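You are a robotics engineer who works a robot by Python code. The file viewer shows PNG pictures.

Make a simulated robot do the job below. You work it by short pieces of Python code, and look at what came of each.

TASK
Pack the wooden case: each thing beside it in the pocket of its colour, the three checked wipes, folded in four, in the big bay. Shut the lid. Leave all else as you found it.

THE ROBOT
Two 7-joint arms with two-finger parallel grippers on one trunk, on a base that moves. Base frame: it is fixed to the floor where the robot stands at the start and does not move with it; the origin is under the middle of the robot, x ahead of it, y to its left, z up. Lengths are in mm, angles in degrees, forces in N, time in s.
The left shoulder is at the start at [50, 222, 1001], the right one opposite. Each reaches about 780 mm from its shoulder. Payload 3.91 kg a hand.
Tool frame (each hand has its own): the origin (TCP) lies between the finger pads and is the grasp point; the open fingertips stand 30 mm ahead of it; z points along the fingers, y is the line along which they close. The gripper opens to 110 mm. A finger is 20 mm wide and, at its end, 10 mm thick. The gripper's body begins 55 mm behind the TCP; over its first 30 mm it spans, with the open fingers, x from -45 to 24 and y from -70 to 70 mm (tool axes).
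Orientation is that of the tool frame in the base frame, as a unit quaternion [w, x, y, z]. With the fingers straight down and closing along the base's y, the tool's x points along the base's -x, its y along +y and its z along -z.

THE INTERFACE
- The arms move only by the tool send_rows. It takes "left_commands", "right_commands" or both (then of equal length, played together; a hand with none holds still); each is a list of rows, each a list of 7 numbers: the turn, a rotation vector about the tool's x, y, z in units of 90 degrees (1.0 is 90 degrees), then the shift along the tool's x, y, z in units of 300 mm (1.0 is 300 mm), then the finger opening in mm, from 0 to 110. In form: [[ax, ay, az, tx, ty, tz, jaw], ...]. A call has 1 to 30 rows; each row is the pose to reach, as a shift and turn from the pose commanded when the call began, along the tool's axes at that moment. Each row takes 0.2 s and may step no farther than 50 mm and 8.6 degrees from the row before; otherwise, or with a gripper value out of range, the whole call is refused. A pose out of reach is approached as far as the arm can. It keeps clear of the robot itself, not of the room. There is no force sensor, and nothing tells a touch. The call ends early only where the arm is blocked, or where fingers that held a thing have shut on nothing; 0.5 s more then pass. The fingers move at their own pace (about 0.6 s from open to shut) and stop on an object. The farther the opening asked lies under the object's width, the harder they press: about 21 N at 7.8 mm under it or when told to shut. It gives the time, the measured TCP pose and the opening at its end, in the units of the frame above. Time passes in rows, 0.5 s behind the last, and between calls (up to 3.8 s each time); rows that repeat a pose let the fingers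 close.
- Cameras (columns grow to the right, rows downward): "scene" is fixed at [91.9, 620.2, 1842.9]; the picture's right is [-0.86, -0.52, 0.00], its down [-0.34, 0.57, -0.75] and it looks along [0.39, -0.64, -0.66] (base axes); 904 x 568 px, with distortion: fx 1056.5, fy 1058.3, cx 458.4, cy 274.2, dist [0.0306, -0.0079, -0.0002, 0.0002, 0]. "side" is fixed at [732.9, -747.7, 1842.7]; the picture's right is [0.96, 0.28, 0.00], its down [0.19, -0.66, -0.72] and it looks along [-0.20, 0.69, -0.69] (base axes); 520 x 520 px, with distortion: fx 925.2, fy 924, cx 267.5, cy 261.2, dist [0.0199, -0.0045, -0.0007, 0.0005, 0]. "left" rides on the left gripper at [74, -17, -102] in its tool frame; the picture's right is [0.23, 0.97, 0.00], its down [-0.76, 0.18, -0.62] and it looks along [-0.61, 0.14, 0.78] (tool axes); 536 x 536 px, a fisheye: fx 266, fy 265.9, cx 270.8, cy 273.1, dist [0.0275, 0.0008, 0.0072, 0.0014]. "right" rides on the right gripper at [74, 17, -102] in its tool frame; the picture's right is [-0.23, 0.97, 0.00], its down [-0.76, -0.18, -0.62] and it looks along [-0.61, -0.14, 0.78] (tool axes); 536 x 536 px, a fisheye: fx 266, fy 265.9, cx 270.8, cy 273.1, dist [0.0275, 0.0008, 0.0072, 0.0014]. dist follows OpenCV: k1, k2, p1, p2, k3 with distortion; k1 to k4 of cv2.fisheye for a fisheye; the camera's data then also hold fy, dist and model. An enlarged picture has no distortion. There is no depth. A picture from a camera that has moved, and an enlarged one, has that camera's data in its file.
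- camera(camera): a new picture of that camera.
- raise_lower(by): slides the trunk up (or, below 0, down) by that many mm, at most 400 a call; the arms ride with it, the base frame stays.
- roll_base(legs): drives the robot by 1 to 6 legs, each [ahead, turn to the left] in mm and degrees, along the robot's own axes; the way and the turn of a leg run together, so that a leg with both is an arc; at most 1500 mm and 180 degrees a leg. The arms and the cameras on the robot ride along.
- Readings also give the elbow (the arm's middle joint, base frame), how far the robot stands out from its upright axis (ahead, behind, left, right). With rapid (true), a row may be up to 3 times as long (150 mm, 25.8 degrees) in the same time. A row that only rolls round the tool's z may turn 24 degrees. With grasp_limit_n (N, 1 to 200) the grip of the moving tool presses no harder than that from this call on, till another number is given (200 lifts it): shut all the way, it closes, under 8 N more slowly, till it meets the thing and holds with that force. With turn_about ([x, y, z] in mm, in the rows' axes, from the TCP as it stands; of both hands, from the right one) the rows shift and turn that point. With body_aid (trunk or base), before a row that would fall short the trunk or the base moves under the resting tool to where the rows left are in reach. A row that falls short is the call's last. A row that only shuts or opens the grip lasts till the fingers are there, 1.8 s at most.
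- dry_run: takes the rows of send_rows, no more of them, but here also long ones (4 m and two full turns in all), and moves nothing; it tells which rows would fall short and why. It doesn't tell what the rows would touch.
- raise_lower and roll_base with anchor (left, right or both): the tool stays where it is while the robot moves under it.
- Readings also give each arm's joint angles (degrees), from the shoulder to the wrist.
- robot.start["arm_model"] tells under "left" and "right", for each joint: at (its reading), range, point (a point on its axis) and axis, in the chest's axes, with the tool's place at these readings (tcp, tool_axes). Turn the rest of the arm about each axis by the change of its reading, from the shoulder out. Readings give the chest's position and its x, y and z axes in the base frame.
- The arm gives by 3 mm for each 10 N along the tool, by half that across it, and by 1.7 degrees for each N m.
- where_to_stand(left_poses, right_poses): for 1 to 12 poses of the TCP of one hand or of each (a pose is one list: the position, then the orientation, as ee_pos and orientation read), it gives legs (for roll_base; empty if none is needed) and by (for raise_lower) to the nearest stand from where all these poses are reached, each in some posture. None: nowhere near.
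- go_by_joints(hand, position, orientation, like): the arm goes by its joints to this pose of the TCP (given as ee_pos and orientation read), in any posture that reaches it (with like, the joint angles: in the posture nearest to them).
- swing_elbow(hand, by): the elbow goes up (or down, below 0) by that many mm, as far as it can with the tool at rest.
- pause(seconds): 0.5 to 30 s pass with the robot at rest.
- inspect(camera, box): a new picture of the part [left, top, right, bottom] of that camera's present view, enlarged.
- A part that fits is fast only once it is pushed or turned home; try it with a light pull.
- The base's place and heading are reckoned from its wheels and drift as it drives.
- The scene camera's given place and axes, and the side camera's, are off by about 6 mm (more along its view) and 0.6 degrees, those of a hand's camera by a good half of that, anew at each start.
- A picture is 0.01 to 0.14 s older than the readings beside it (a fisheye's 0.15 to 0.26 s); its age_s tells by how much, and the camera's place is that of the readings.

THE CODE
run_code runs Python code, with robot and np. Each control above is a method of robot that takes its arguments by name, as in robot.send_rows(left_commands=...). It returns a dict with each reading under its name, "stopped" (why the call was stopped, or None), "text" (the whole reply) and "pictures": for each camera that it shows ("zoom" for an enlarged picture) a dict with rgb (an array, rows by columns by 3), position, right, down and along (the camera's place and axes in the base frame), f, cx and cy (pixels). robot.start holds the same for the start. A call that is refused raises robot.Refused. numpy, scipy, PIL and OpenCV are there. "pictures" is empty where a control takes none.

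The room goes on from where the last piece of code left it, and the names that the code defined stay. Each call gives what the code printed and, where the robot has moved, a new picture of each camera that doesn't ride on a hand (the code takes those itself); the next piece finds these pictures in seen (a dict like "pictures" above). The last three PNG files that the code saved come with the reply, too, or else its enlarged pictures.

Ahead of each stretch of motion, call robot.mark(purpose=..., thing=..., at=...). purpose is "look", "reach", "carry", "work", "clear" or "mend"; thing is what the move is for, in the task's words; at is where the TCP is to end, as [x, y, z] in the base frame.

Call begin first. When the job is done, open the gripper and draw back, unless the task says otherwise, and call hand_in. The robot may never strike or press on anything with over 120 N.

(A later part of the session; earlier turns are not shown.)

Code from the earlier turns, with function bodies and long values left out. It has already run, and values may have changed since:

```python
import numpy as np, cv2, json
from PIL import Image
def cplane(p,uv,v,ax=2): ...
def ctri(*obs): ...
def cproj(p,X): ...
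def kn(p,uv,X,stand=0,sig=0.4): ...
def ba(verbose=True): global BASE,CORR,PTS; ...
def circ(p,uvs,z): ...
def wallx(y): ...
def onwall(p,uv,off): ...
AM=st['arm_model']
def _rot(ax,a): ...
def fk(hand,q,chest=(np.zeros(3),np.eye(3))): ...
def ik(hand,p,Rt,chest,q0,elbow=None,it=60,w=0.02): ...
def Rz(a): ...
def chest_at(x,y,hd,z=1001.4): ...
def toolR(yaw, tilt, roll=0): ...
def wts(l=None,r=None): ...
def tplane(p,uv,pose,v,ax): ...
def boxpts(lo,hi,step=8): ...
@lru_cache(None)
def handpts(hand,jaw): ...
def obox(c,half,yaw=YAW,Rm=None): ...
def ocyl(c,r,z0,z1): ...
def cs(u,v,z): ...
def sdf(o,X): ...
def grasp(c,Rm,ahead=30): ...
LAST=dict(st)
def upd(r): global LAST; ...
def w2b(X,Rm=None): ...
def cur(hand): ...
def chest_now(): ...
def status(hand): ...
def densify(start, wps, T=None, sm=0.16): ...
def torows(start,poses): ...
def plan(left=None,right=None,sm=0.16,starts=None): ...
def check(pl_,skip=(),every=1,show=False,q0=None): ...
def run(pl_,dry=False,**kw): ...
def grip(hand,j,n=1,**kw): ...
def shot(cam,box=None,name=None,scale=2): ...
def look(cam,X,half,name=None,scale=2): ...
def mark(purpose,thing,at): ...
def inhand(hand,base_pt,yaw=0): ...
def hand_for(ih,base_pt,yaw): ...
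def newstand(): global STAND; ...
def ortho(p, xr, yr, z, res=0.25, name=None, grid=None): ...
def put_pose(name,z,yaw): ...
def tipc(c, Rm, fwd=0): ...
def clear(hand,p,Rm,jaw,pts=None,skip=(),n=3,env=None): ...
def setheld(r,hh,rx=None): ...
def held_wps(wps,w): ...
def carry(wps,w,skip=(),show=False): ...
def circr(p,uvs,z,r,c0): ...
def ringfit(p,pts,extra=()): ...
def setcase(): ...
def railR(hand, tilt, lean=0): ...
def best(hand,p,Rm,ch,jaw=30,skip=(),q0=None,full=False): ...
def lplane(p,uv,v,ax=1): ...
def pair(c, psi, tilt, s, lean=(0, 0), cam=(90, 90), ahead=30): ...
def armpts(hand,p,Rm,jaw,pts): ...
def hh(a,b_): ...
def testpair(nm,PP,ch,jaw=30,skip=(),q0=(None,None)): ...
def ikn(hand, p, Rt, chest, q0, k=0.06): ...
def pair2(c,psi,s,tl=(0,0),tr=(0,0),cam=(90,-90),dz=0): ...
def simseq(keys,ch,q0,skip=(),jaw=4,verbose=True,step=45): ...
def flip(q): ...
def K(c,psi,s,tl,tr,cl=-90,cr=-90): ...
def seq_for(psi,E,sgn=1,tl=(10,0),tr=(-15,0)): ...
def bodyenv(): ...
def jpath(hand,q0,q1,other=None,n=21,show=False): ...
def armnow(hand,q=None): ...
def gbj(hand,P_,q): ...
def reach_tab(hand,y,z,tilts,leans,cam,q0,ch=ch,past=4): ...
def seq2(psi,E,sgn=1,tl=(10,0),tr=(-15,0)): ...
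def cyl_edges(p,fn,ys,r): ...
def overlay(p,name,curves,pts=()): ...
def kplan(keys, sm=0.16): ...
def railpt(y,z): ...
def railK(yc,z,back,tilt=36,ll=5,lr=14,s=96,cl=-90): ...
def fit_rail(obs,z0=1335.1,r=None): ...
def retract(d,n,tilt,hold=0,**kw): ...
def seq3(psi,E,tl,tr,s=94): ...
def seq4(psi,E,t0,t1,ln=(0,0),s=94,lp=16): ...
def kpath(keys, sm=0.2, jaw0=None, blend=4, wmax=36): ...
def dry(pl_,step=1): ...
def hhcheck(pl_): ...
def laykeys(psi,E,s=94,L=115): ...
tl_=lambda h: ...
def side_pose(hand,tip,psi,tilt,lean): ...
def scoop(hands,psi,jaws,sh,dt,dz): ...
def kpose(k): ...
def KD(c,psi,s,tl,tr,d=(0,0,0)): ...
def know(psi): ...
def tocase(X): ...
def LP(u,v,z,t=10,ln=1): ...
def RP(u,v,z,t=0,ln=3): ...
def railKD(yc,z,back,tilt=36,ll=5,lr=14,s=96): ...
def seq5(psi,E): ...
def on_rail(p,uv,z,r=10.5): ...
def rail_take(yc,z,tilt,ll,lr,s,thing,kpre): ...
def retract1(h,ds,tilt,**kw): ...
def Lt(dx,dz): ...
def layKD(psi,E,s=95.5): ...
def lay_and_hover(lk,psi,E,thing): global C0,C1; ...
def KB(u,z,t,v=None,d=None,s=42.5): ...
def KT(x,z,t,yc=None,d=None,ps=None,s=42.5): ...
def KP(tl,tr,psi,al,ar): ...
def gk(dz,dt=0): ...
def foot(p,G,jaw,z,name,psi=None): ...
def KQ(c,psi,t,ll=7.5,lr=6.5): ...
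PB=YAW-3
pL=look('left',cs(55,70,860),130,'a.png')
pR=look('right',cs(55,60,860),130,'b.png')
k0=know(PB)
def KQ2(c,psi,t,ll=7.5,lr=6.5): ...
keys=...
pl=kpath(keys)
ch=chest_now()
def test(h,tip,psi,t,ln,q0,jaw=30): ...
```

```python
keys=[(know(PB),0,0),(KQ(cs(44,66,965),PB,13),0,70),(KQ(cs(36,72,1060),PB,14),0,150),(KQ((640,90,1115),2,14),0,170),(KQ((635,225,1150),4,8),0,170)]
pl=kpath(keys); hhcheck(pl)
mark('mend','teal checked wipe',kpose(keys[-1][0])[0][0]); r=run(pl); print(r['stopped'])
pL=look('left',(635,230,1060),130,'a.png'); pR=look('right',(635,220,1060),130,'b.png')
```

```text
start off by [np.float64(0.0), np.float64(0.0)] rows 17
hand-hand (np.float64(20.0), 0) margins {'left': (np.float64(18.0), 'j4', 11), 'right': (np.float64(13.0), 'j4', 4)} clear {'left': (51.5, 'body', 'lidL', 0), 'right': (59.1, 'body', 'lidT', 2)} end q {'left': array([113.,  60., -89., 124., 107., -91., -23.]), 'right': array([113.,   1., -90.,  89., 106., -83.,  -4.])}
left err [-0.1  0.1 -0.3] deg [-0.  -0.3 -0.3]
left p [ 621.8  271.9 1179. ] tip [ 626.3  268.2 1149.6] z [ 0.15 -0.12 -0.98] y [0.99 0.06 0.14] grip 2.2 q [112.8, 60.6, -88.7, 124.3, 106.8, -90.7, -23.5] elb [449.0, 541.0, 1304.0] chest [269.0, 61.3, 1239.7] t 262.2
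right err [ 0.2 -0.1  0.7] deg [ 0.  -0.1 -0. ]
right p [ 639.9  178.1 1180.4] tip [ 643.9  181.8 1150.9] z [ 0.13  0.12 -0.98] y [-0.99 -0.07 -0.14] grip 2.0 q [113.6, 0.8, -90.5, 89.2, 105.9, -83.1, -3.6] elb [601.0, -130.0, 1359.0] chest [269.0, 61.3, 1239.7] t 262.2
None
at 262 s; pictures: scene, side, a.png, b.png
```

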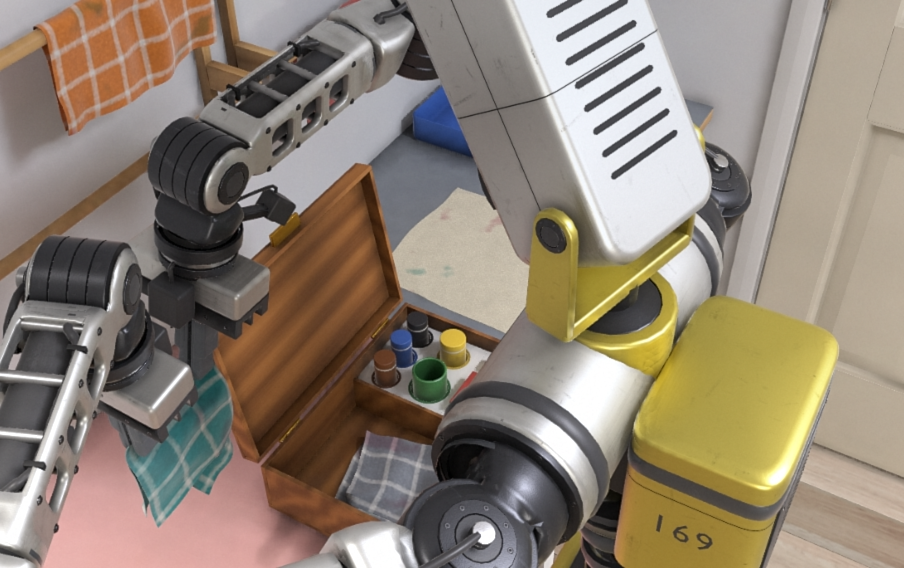

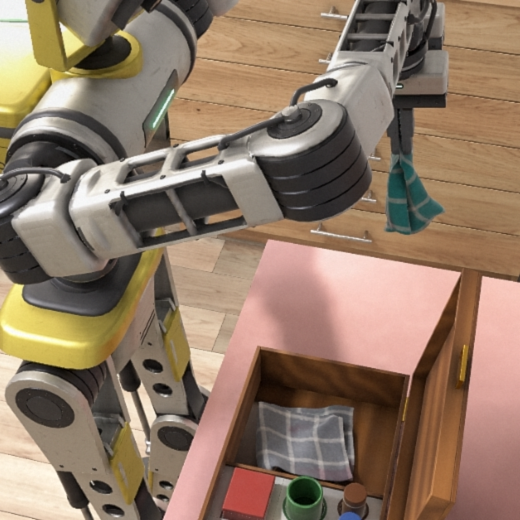

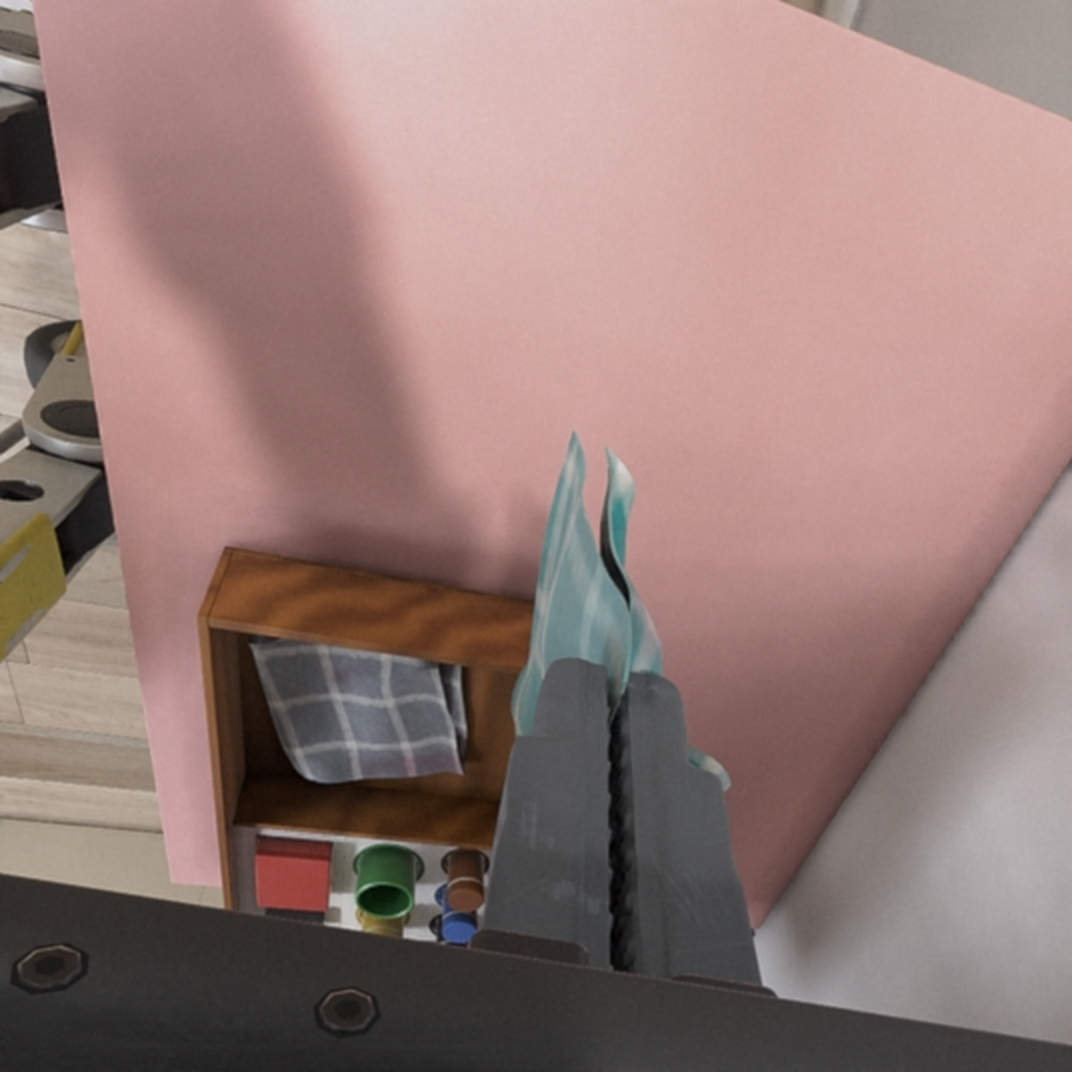

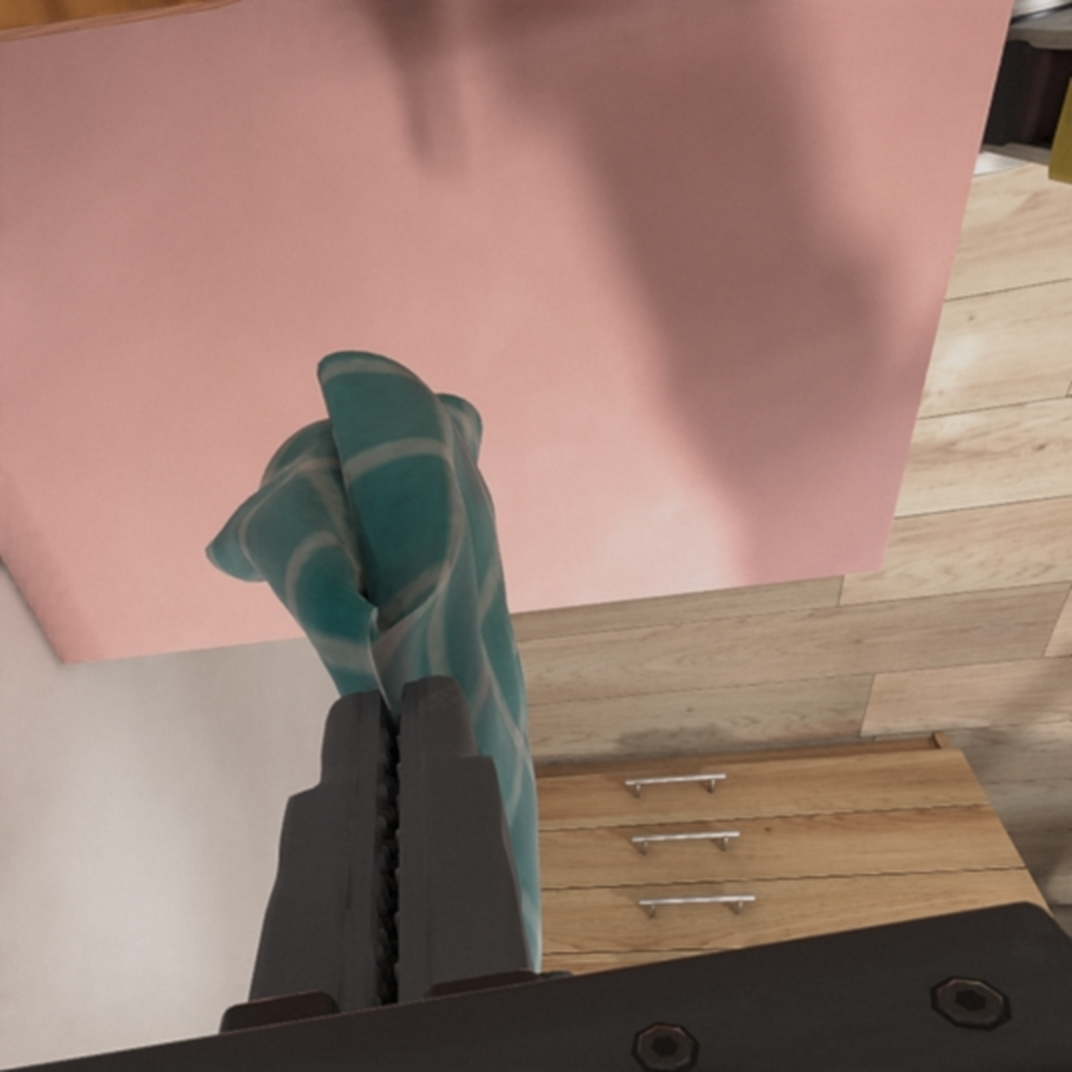

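```python
p,Rm=cur('right')
W=[(p+[0,-1,2],Rm,18,8)]
for tip,t,ln,j,v in (((640,160,1165),8,12,26,90),((628,125,1120),9,32,34,170),((620,120,1010),10,50,36,170),((620,130,970),10,55,36,100)):
    W.append(side_pose('right',tip,4,t,ln)+(j,v))
pl=plan(right=W); check(pl); dry(pl)
```

```text
right 14 rows; worst [((58.1, 'body', 'lidL'), 13), ((58.3, 'body', 'lidL'), 12), ((59.6, 'body', 'lidL'), 11)] end q [  72.   40. -100.  118.   75.  -22.  -22.]
every row is in reach
at 262 s; pictures: scene, side
```

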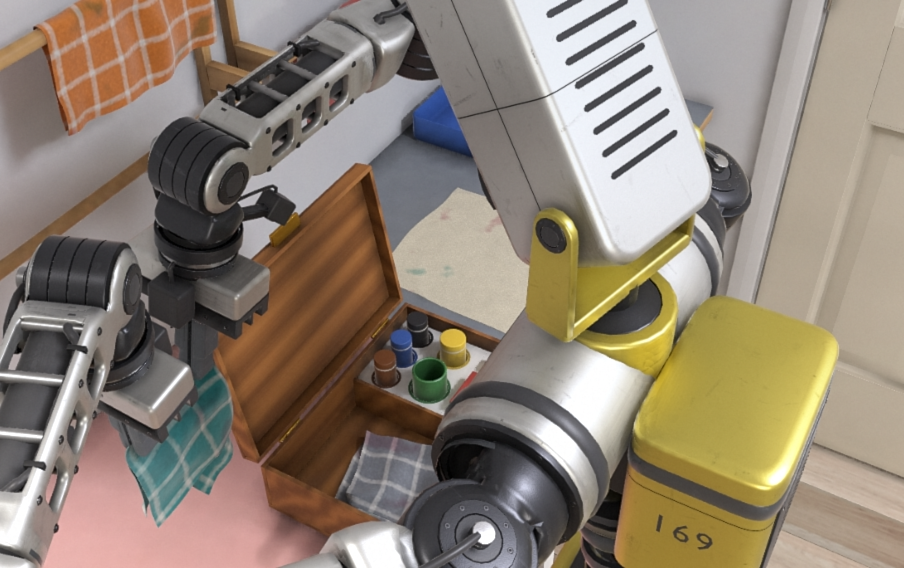

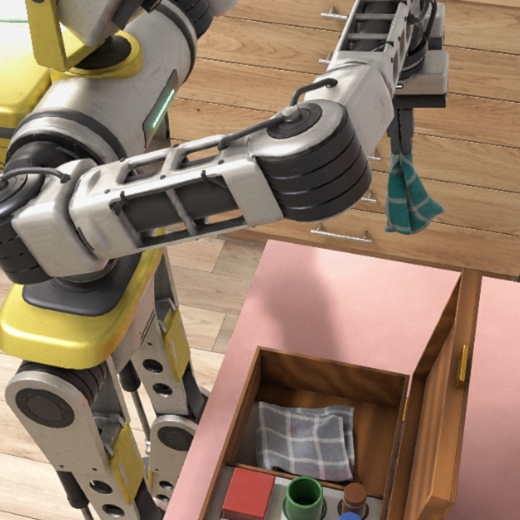

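```python
mark('mend','teal checked wipe',W[-1][0]); r=run(pl); print(r['stopped']); status('left')
pR=look('right',(630,260,1020),130,'a.png'); pS=look('scene',(630,260,1020),130,'b.png',scale=1); pD=look('side',(630,260,1020),90,'c.png')
```

```text
right err [-0.1  0.1 -0.5] deg [0.1 0.1 0. ]
right p [618.7 105.4 986.4] tip [619.9 130.1 969.5] z [ 0.04  0.82 -0.56] y [-0.98 -0.07 -0.17] grip 36.2 q [71.9, 40.0, -100.1, 117.6, 75.9, -22.4, -22.3] elb [564.0, -325.0, 1162.0] chest [269.0, 61.5, 1240.1] t 265.6
None
left p [ 621.8  271.9 1178.9] tip [ 626.4  268.2 1149.5] z [ 0.15 -0.12 -0.98] y [0.99 0.06 0.14] grip 2.2 q [112.8, 60.5, -88.7, 124.3, 106.7, -90.7, -23.4] elb [449.0, 541.0, 1304.0] chest [269.0, 61.5, 1240.1] t 265.6
at 267 s; pictures: scene, side, a.png, b.png, c.png
```

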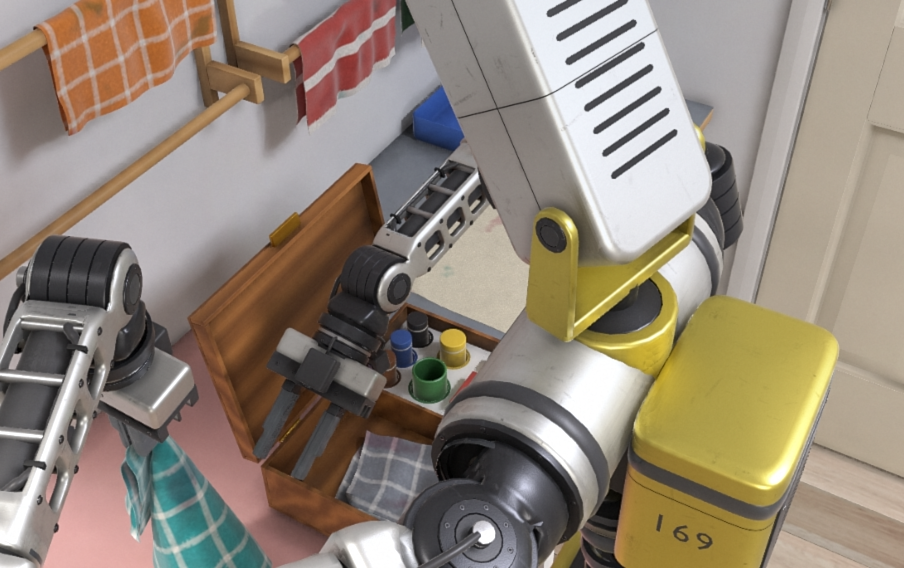

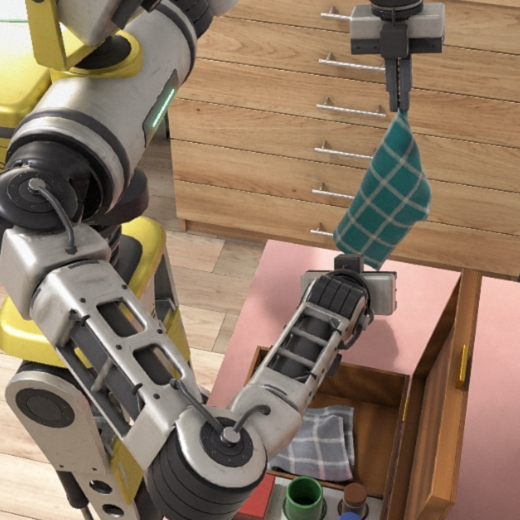

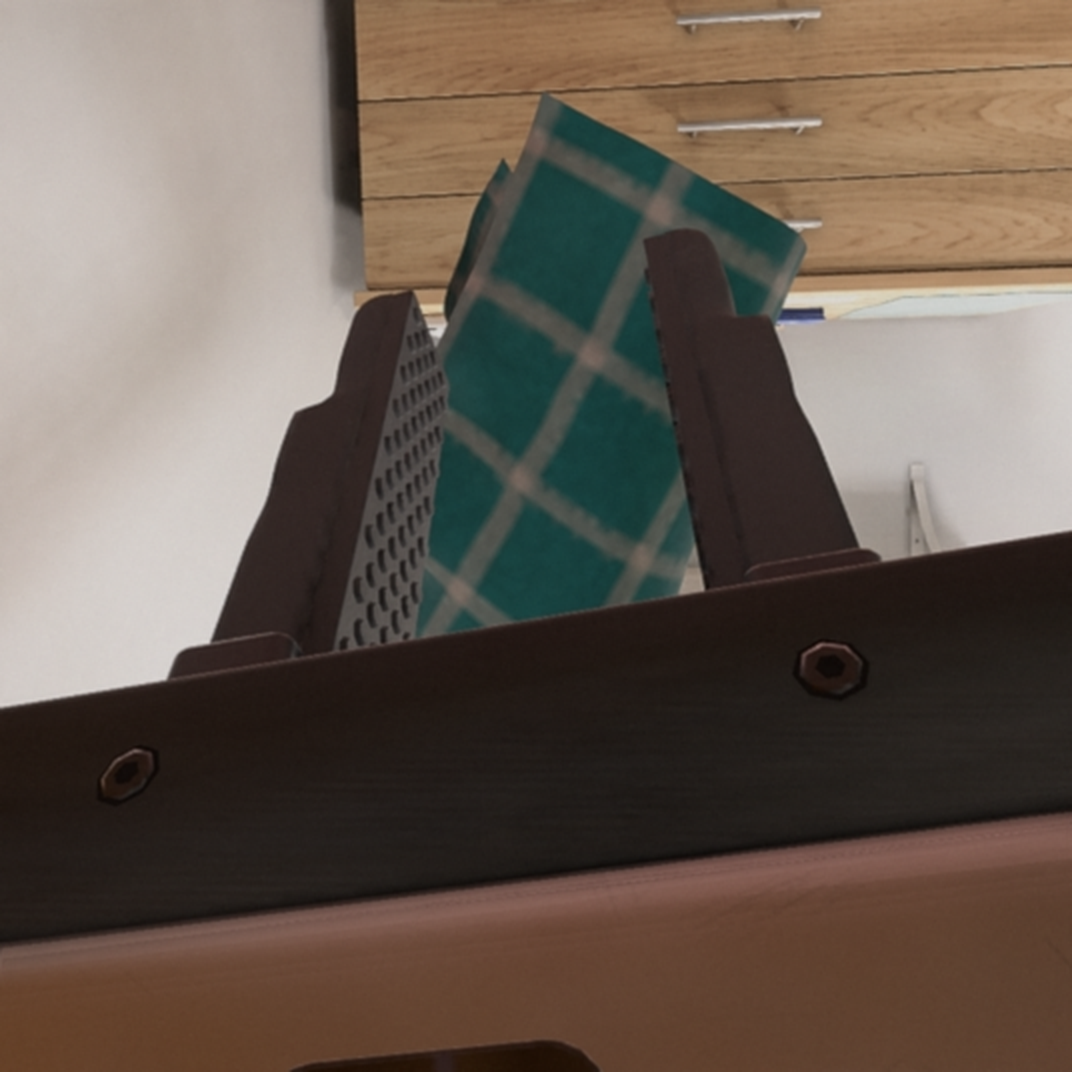

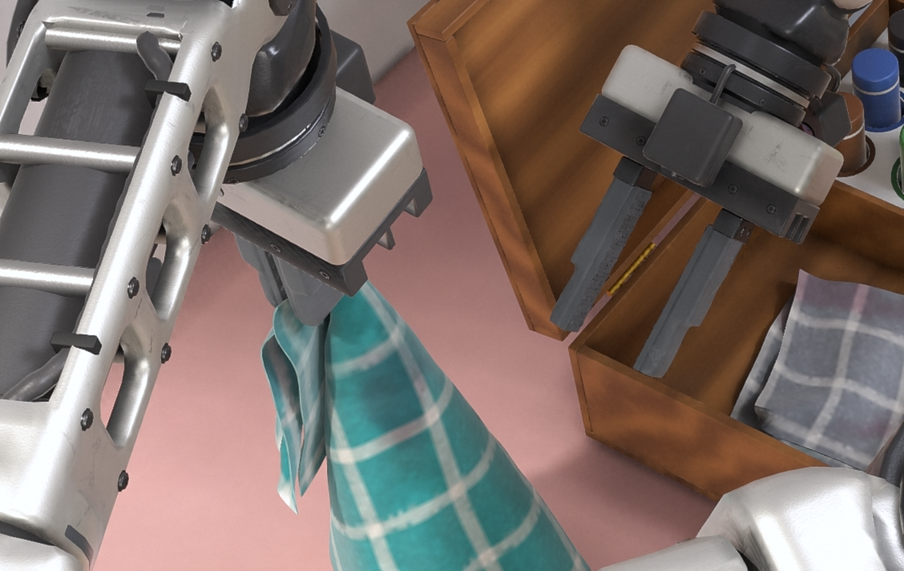

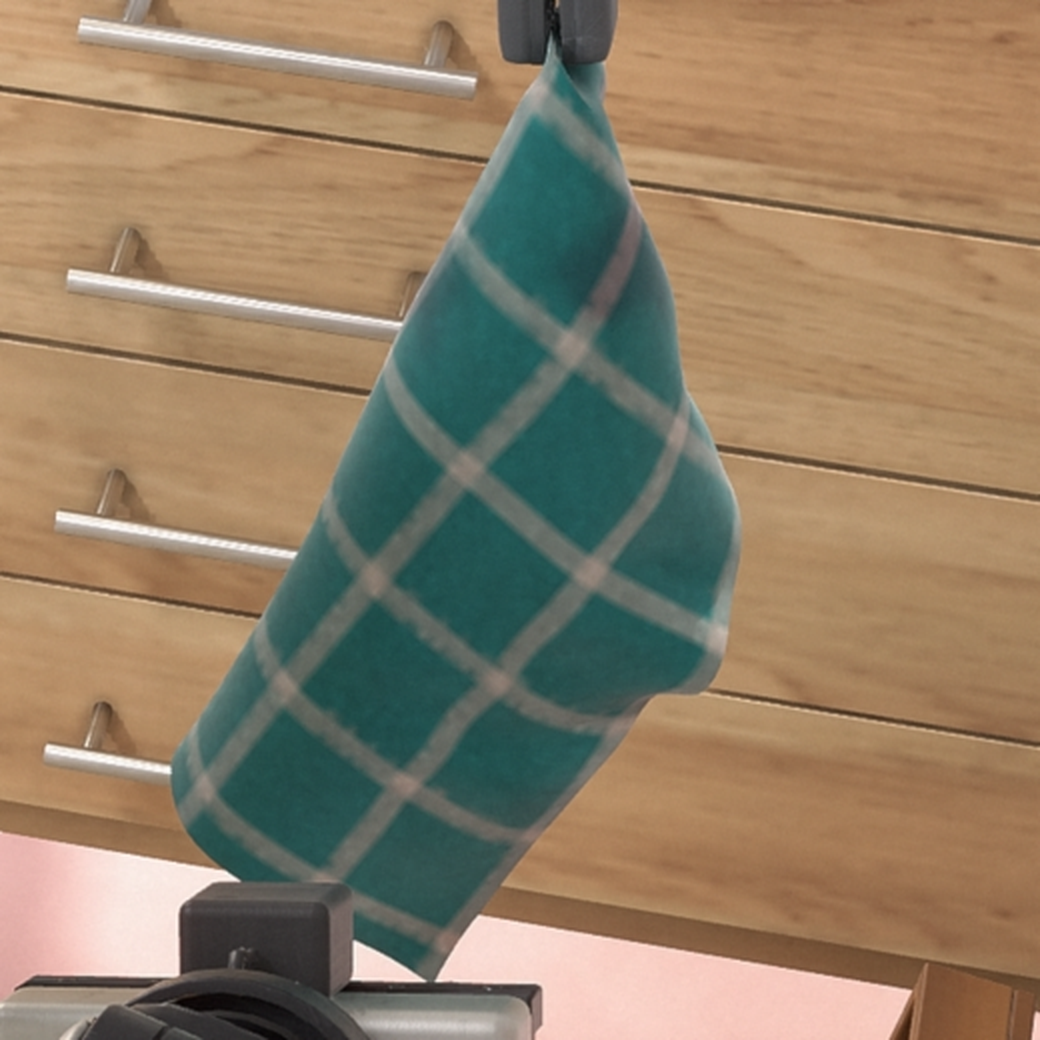

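```python
print('corner',ctri((pR,(545,93)),(pD,(432,981))))
print('x 2nd/1',ctri((pR,(657,212)),(pD,(330,878))))
print('x 2nd/2',ctri((pR,(592,356)),(pD,(405,785))))
print('x 2nd/3',ctri((pR,(520,480)),(pD,(497,682))))
print('x 3rd/3',ctri((pR,(643,555)),(pD,(373,580))))
print('x 3rd/1',ctri((pR,(780,275)),(pD,(203,790))))
pL=look('left',(610,265,1020),70,'a.png'); pS=shot('scene',[90,440,330,568],'b.png',scale=1); pR2=look('right',(590,260,940),60,'c.png')
```

```text
corner (array([625.5, 213.5, 907.8]), [2.9, 2.9])
x 2nd/1 (array([598.2, 208.8, 939.5]), [2.5, 2.5])
x 2nd/2 (array([614.4, 209.6, 974. ]), [1.9, 1.9])
x 2nd/3 (array([ 633.2,  216.7, 1005.6]), [1.2, 1.2])
x 3rd/3 (array([ 601.1,  219.9, 1026.7]), [0.8, 0.8])
x 3rd/1 (array([565.9, 213.7, 955.4]), [0.7, 0.7])
at 267 s; pictures: a.png, b.png, c.png
```

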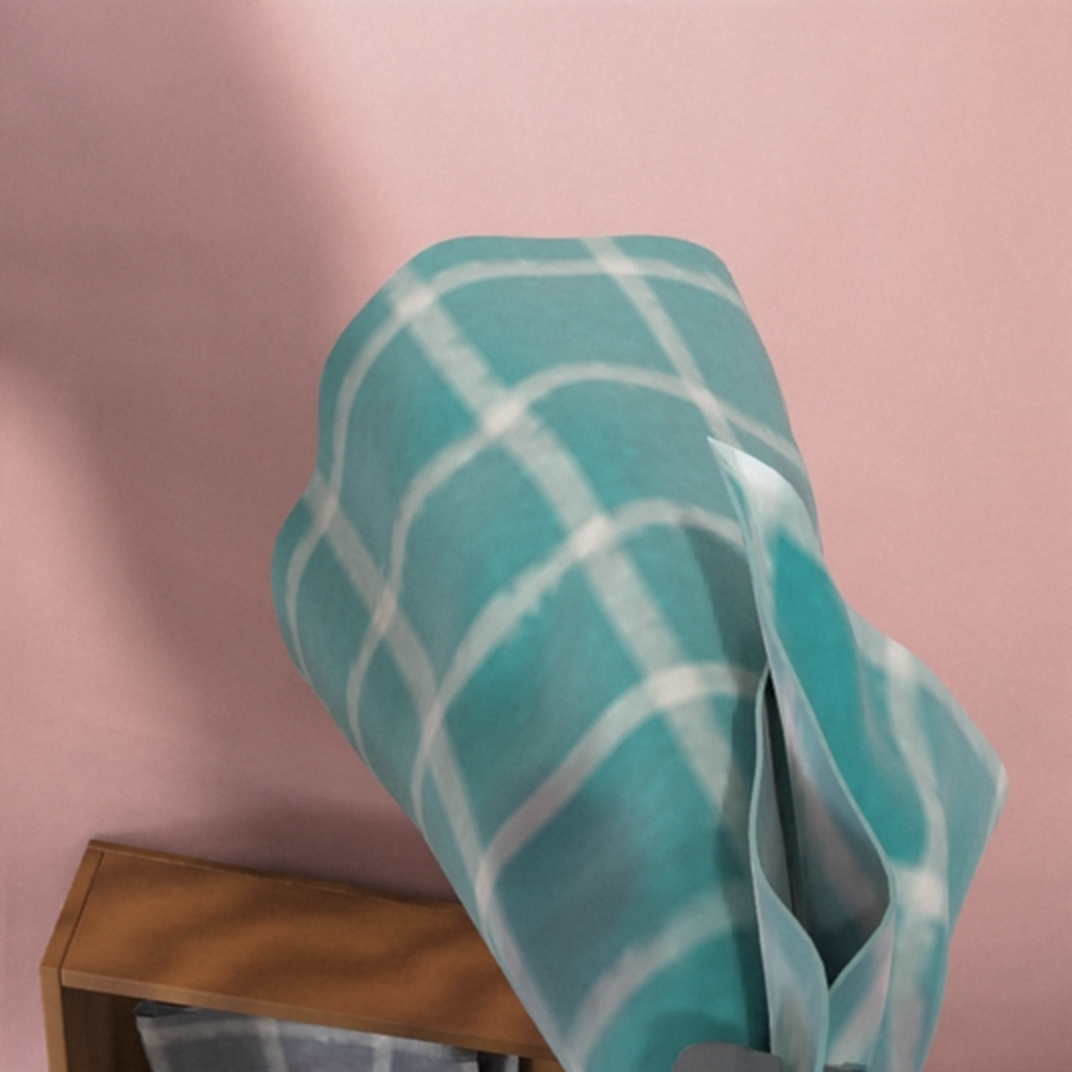

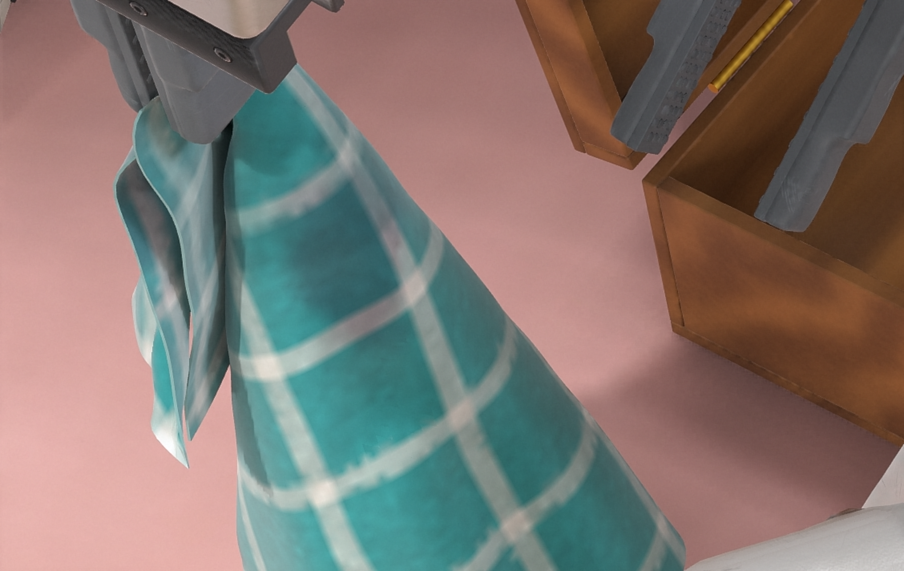

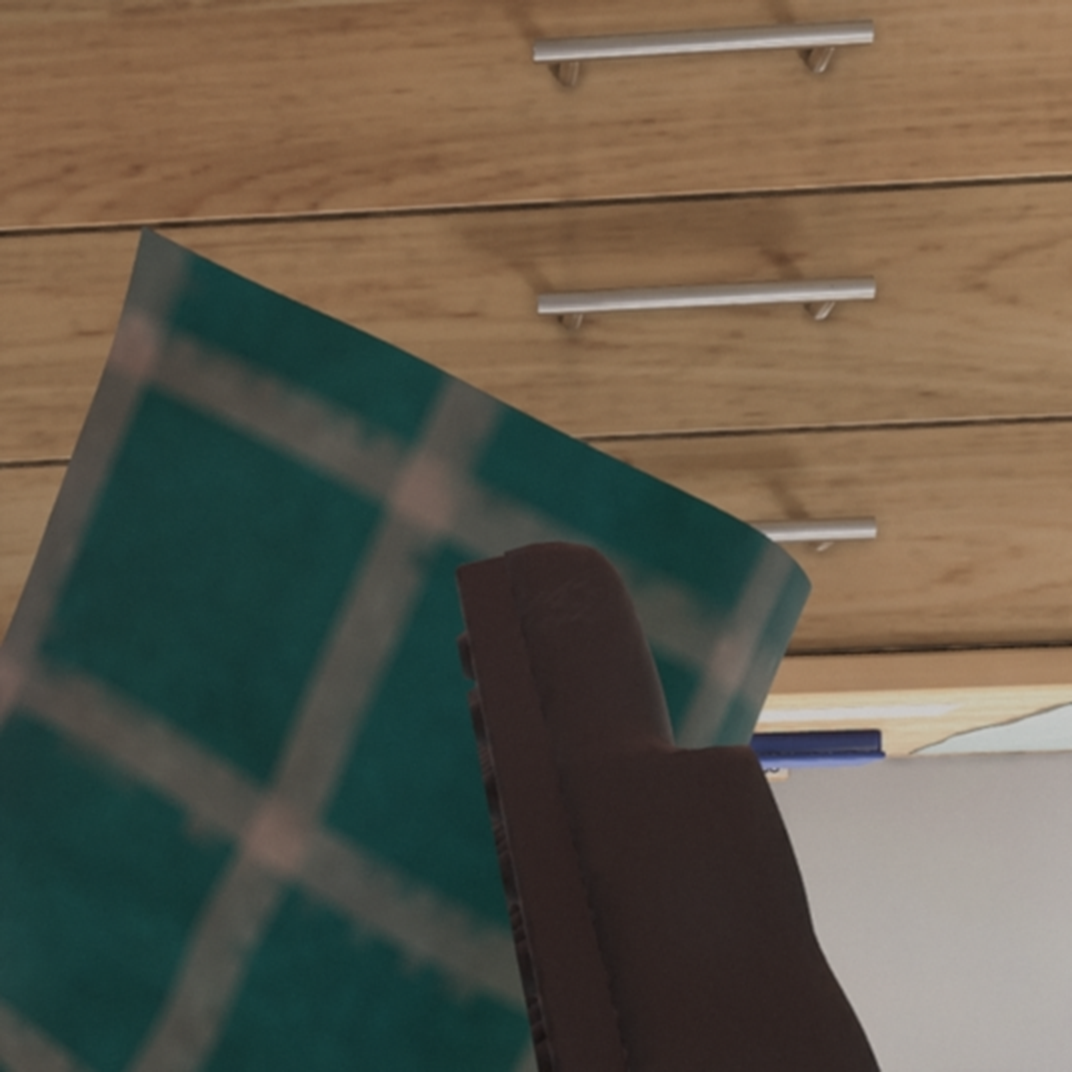

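```python
for nm,a_,b2 in (('A row5',(432,715),(515,525)),('A row4',(485,880),(460,410)),('B row5',(595,535),(515,525)),('B row4',(675,685),(460,410)),('B row4 / left',(675,685),(320,490)),('A4/5',(485,880),(515,525)),('B row3/left',(740,900),(268,368))):
    print(nm,ctri((pL,a_),(pS,b2)))
# bottom crossings from the left camera at a fixed distance from the pinch
T=tl_('left')
for nm,uv in (('A7',(325,500)),('A6',(385,608)),('A5',(432,715)),('A4',(485,880)),('B7',(410,300)),('B6',(500,420)),('B5',(595,535)),('B4',(675,685)),('C7',(612,262)),('C6',(700,392)),('sil',(275,560))):
    print(nm,[cplane(pL,uv,z).round(0)[:2] for z in (935,950,985,1020,1055)])
```

```text
A row5 (array([589.8, 236.1, 976. ]), [8.8, 8.8])
A row4 (array([ 599.5,  234.7, 1023. ]), [12.2, 12.2])
B row5 (array([616.2, 237.4, 926.4]), [12.0, 12.0])
B row4 (array([637.8, 223.8, 949. ]), [8.3, 8.3])
B row4 / left (array([631.9, 257.5, 986.3]), [9.5, 9.5])
A4/5 (array([599.1, 221. , 976. ]), [23.5, 23.5])
B row3/left (array([ 636.1,  256.1, 1045. ]), [15.4, 15.4])
A7 [array([565., 245.]), array([566., 250.]), array([569., 262.]), array([571., 274.]), array([573., 285.])]
A6 [array([579., 228.]), array([579., 234.]), array([580., 247.]), array([581., 261.]), array([581., 274.])]
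A5 [array([591., 208.]), array([591., 215.]), array([590., 231.]), array([590., 246.]), array([589., 262.])]
A4 [array([608., 172.]), array([607., 180.]), array([604., 200.]), array([602., 219.]), array([600., 239.])]
B7 [array([577., 282.]), array([578., 286.]), array([579., 293.]), array([580., 301.]), array([581., 309.])]
B6 [array([596., 268.]), array([596., 272.]), array([595., 281.]), array([594., 290.]), array([592., 300.])]
B5 [array([618., 252.]), array([616., 257.]), array([613., 268.]), array([610., 279.]), array([606., 290.])]
B4 [array([641., 227.]), array([638., 233.]), array([632., 247.]), array([627., 260.]), array([621., 274.])]
C7 [array([612., 297.]), array([610., 300.]), array([608., 306.]), array([605., 313.]), array([602., 319.])]
C6 [array([632., 282.]), array([630., 285.]), array([625., 293.]), array([620., 301.]), array([615., 309.])]
sil [array([557., 232.]), array([558., 237.]), array([561., 251.]), array([564., 264.]), array([567., 277.])]
at 267 s; pictures: none, as the robot has not moved
```

```python
pL=look('left',(610,265,1020),70,'a.png'); pS=shot('scene',[90,440,330,568],scale=1); pD=look('side',(630,260,1020),90)
im=pS['rgb'].copy(); print(im.shape)
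for nm,uv in (('A7',(325,500)),('A6',(385,608)),('A5',(432,715)),('A4',(485,880)),('B6',(500,420)),('B5',(595,535)),('B4',(675,685)),('tipc',(708,437))):
    P_=np.array([cplane(pL,uv,z) for z in range(940,1101,20)]); u=cproj(pS,P_).round().astype(np.int32)
    cv2.polylines(im,[u],False,(255,255,0) if nm[0]=='A' else (255,0,0),1)
    for z,x in zip(range(940,1101,20),u): cv2.circle(im,tuple(map(int,x)),2,(0,0,0),-1)
    cv2.putText(im,nm,tuple(map(int,u[3])),0,0.5,(0,0,255),1)
Image.fromarray(im).save('b.png')
```

```text
(571, 904, 3)
at 267 s; pictures: a.png, b.png
```

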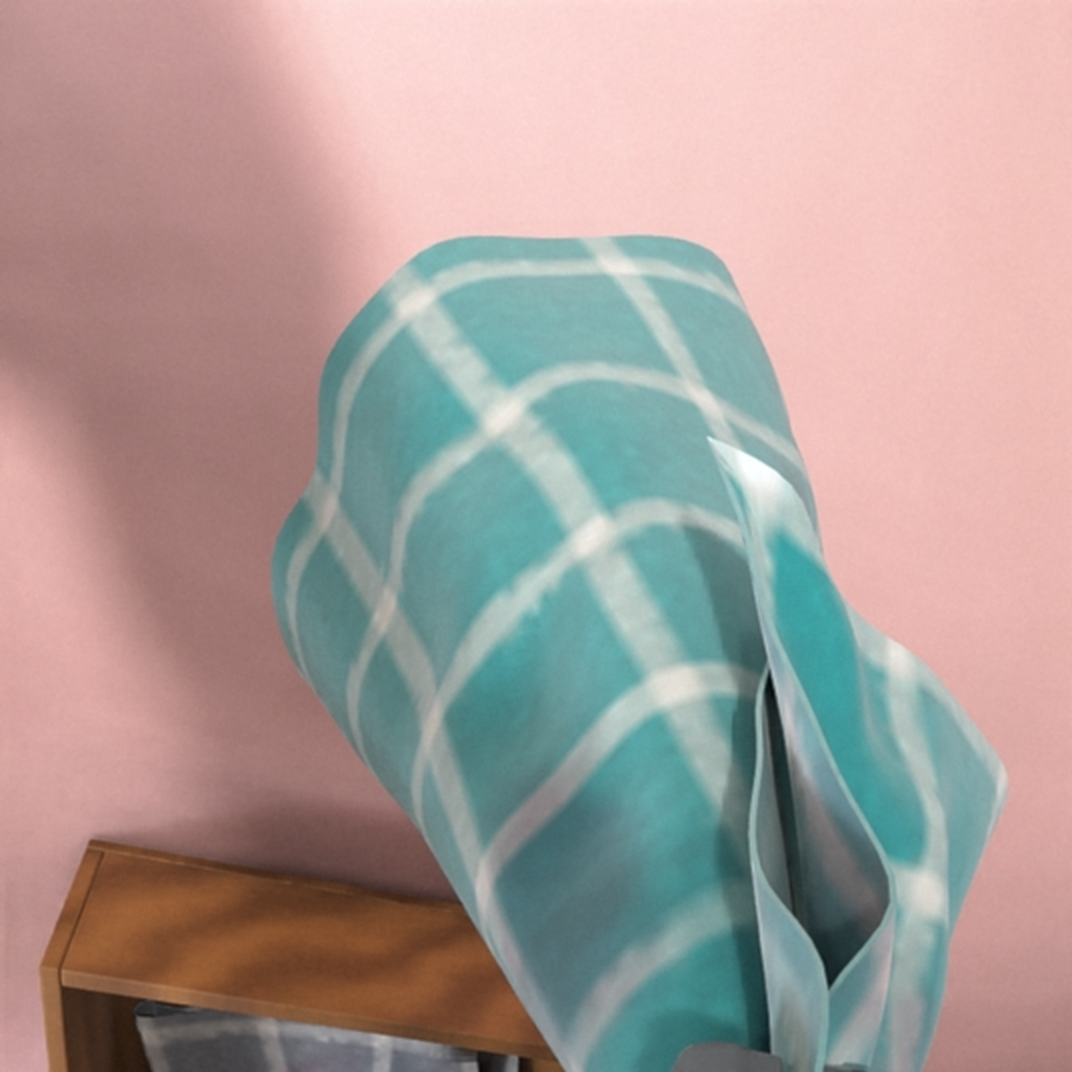

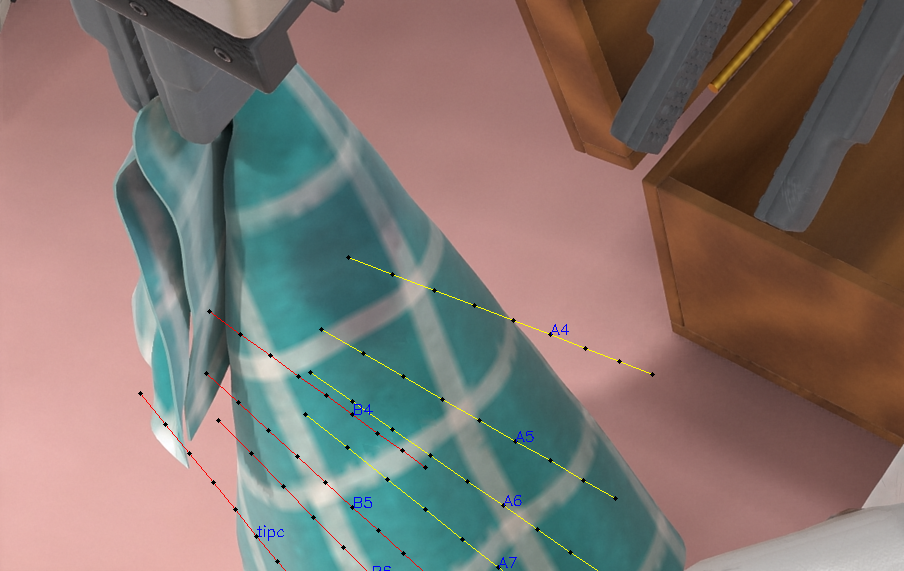

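```python
A4=ctri((pL,(485,880)),(pS,(413,290))); A5=ctri((pL,(432,715)),(pS,(460,410))); A6=ctri((pL,(385,608)),(pS,(515,525)))
B4=ctri((pL,(675,685)),(pS,(268,368))); B5=ctri((pL,(595,535)),(pS,(320,490)))
print(A4,A5,A6,B4,B5,sep='\n')
def step(X,uv,d):
    zs=np.arange(X[2]-45,X[2],0.25); P_=np.array([cplane(pL,uv,z) for z in zs]); e=np.abs(np.linalg.norm(P_-X,axis=1)-d); return P_[e.argmin()].round(1)
d=np.linalg.norm(A5[0]-A6[0]); print(d,np.linalg.norm(A4[0]-A5[0]),np.linalg.norm(B4[0]-B5[0]))
A7=step(A6[0],(325,500),39); B6=step(B5[0],(500,420),39); B7=step(B6,(410,300),39); print(A7,B6,B7)
print('3rd/7',ctri((pR,(780,275)),(pD,(203,790))), '3rd/6', cplane(pD,(283,687),216,1))
```

```text
(array([ 598.9,  247.1, 1068.2]), [0.9, 0.9])
(array([ 589.4,  250.9, 1030.2]), [0.1, 0.1])
(array([580. , 250.2, 989.4]), [1.1, 1.1])
(array([ 620.8,  275.7, 1055.9]), [1.2, 1.2])
(array([ 609.8,  279.7, 1018.8]), [1.0, 1.0])
41.874694028732975 39.35339883669516 38.9025706091514
[566.5 251.3 952.9] [594.6 280.4 982.8] [577.8 285.1 947.8]
3rd/7 (array([565.9, 213.7, 955.4]), [0.7, 0.7]) 3rd/6 [583.6  216.   991.65]
at 267 s; pictures: none, as the robot has not moved
```

```python
T0=tl_('left'); RL0=cur('left')[1]; PM=np.array([568.,250.5,957.]); ch=chest_now()
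qL=np.array(LAST['left_joint angles']); qR=np.array(LAST['right_joint angles'])
def tst(h,p,Rm,q0,jaw=30):
    q=np.array(q0,float)
    for _ in range(5): q,e,pts=ikn(h,p,Rm,ch,q)
    Rg_=AM[h]['Rg']; g=np.minimum(q-Rg_[:,0],Rg_[:,1]-q)
    return q,'e%.1f m%.0f j%d %s %s'%(e,g.min(),g.argmin()+1,q.round(0),clear(h,p,Rm,jaw,pts,(),n=1)),armpts(h,p,Rm,jaw,pts)
for TL in ((700,270,1160),(760,270,1160)):
  for D in (0,25,45,65,85):
    TL=np.array(TL,float); Rl=Rz(D)@RL0; q,sL,A_=tst('left',TL-30*Rl[:,2],Rl,qL,0)
    X=TL+Rz(D)@(PM-T0); psi=-99.5+D; p,Rm=side_pose('right',X,psi,0,68); p=p+Rm[:,2]*14; q,sR,B_=tst('right',p,Rm,qR,90)
    print(TL,D,X.round(0),'\n  L',sL,'\n  R',sR,'hh',hh(A_,B_))
```

```text
[ 700.  270. 1160.] 0 [642. 252. 968.] 
  L e0.0 m25 j6 [112.  52. -92. 107. 105. -90. -33.] [(152.0, 'body', 'brk4')] 
  R e318.1 m26 j4 [ 28.  43. -68. 118.  76.  -3. -12.] [(118.7, 'fore', 'green')] hh 155.0
[ 700.  270. 1160.] 25 [655. 229. 968.] 
  L e0.0 m24 j6 [115.  51. -94. 109. 102. -91.  -5.] [(163.3, 'body', 'brk4')] 
  R e0.0 m9 j2 [  4. -14. -62.  98. -54. -64.  50.] [(108.7, 'fing', 'lidL')] hh 155.0
[ 700.  270. 1160.] 45 [671. 216. 968.] 
  L e0.0 m23 j6 [117.  48. -96. 109. 101. -92.  16.] [(163.3, 'body', 'brk4')] 
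  R e0.0 m28 j2 [ 20.   5. -67. 107. -23. -57.  45.] [(72.3, 'upper', 'cF')] hh 155.0
[ 700.  270. 1160.] 65 [691. 210. 968.] 
  L e0.0 m21 j6 [118.  45. -99. 108. 101. -94.  37.] [(169.1, 'body', 'brk4')] 
  R e0.0 m38 j4 [ 33.  16. -67. 106.   9. -39.  30.] [(42.2, 'fing', 'lidL')] hh 155.0
[ 700.  270. 1160.] 85 [713. 210. 968.] 
  L e0.0 m19 j6 [ 120.   42. -101.  105.  102.  -96.   57.] [(176.7, 'body', 'brk4')] 
  R e0.0 m45 j2 [ 59.  22. -89.  93.  64. -14.  -3.] [(-2.2, 'body', 'lidL')] hh 155.0
[ 760.  270. 1160.] 0 [702. 252. 968.] 
  L e0.0 m25 j6 [110.  44. -92.  91. 103. -90. -41.] [(96.2, 'body', 'brk4')] 
  R e301.5 m38 j4 [ 28.  40. -66. 106.  76.  -1. -14.] [(80.5, 'fore', 'green')] hh 155.0
[ 760.  270. 1160.] 25 [715. 229. 968.] 
  L e0.0 m25 j6 [112.  43. -95.  94. 100. -90. -13.] [(111.2, 'body', 'brk4')] 
  R e0.0 m12 j2 [ 19. -11. -63.  91. -42. -66.  56.] [(82.3, 'upper', 'cF')] hh 155.0
[ 760.  270. 1160.] 45 [731. 216. 968.] 
  L e0.0 m24 j6 [114.  41. -97.  94.  99. -91.   8.] [(112.0, 'body', 'brk4')] 
  R e0.0 m27 j2 [ 27.   4. -63.  99. -15. -51.  44.] [(47.4, 'fing', 'lidL')] hh 155.0
[ 760.  270. 1160.] 65 [751. 210. 968.] 
  L e0.0 m22 j6 [ 115.   38. -100.   93.   99.  -93.   29.] [(115.3, 'body', 'brk4')] 
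  R e0.0 m38 j2 [ 41.  15. -67.  94.  20. -32.  25.] [(-0.6, 'body', 'lidL')] hh 155.0
[ 760.  270. 1160.] 85 [773. 210. 968.] 
  L e0.0 m20 j6 [ 116.   35. -102.   90.  100.  -95.   48.] [(122.7, 'body', 'railU')] 
  R e0.0 m40 j2 [ 62.  17. -86.  78. 106. -16. -45.] [(-40.8, 'flange', 'lidL')] hh 155.0
at 267 s; pictures: none, as the robot has not moved
```

```python
D=50; TL=np.array([700,280,1185.]); Rl=Rz(D)@RL0; X=TL+Rz(D)@(PM-T0); PSR=-99.5+D
p,Rm=side_pose('right',X,PSR,0,68); pre=p-Rm[:,2]*75
WL=[(TL-30*Rl[:,2]-[37,6,17],Rz(D/2)@RL0,0,60),(TL-30*Rl[:,2],Rl,0,60)]
p1,R1=side_pose('right',(605,135,1000),PSR/2,5,62)
WR=[(p1,R1,70,100),(pre,Rm,96,100)]
pl=plan(left=WL,right=WR); hhcheck(pl); dry(pl); print(X.round(0),(pre+30*Rm[:,2]).round(0))
```

```text
hand-hand (np.float64(188.0), 8) margins {'left': (np.float64(20.0), 'j4', 0), 'right': (np.float64(10.0), 'j4', 4)} clear {'left': (155.9, 'body', 'brk4', 9), 'right': (64.6, 'body', 'lidL', 0)} end q {'left': array([121.,  48., -98., 106., 104., -94.,  19.]), 'right': array([ 26.,  15., -73., 130., -16., -70.,  46.])}
every row is in reach
[676. 224. 993.] [ 623.  179. 1021.]
at 267 s; pictures: scene, side
```

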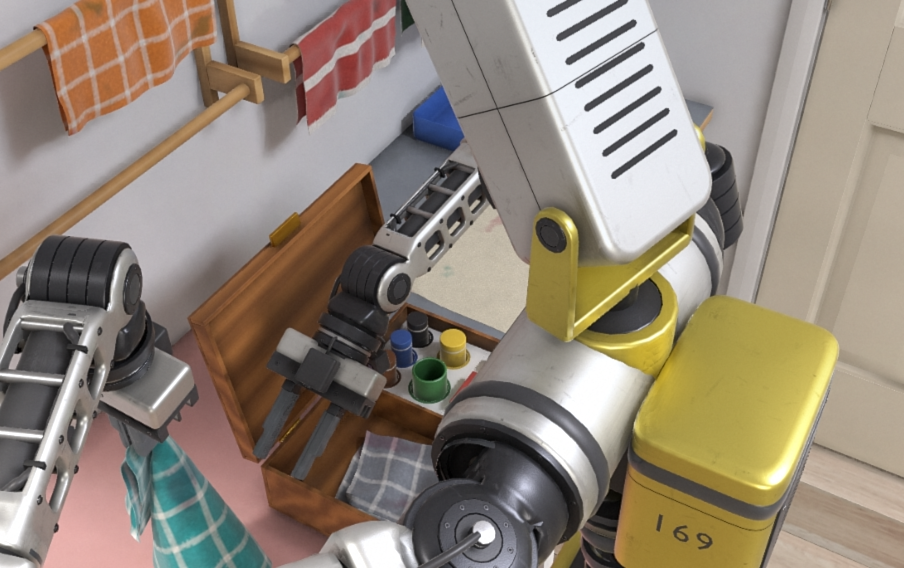

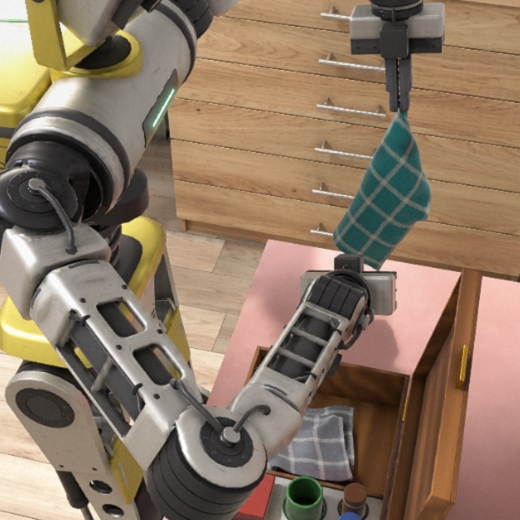

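```python
mark('mend','teal checked wipe',p); r=run(pl); print(r['stopped'])
```

```text
left err [-0.6 -0.1 -0.2] deg [-0.1 -0.2  0.4]
left p [ 693.7  278.8 1214.2] tip [ 699.5  279.9 1184.8] z [ 0.2   0.04 -0.98] y [0.58 0.8  0.15] grip 2.2 q [117.9, 48.2, -93.7, 106.6, 102.2, -96.7, 19.8] elb [489.0, 502.0, 1338.0] chest [268.7, 61.4, 1238.9] t 269.7
right err [-0.7  0.2  0.1] deg [-0.3 -0.3  0.1]
right p [ 601.3  160.9 1032. ] tip [ 622.5  179.  1020.8] z [ 0.71  0.6  -0.37] y [-0.65  0.76 -0.01] grip 95.9 q [26.1, 15.3, -73.1, 130.0, -15.7, -70.4, 45.7] elb [465.0, -212.0, 979.0] chest [268.7, 61.4, 1238.9] t 269.7
None
at 270 s; pictures: scene, side
```

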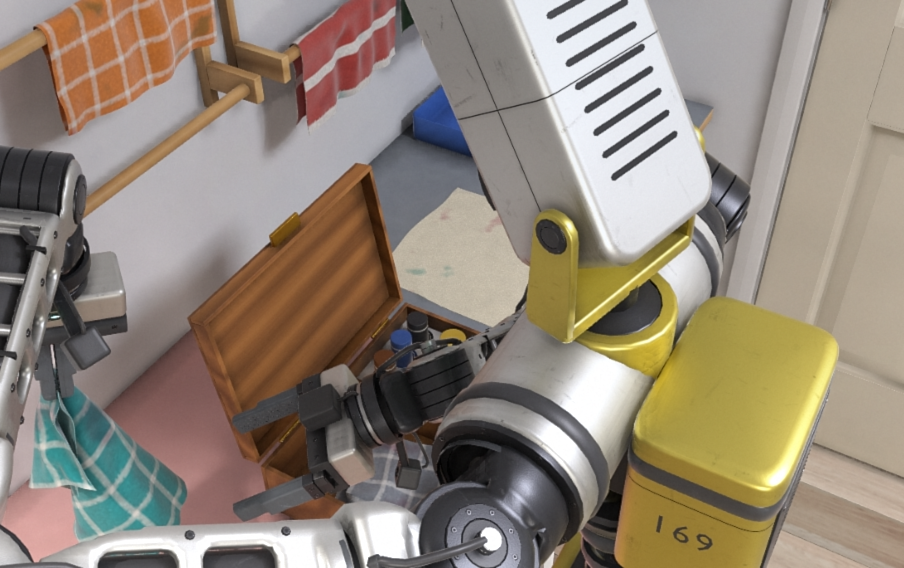

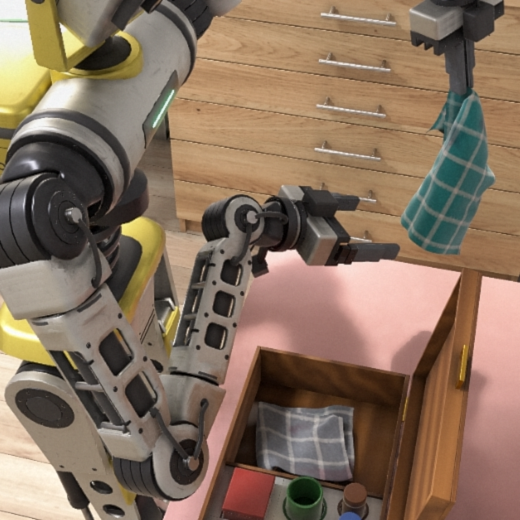

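```python
pR=look('right',X,100,'a.png'); pD=look('side',X+[10,10,40],80,'b.png'); pS=look('scene',X+[10,10,30],110,'c.png',scale=1); pL=look('left',X+[10,20,30],70)
```

```text
at 272 s; pictures: a.png, b.png, c.png
```

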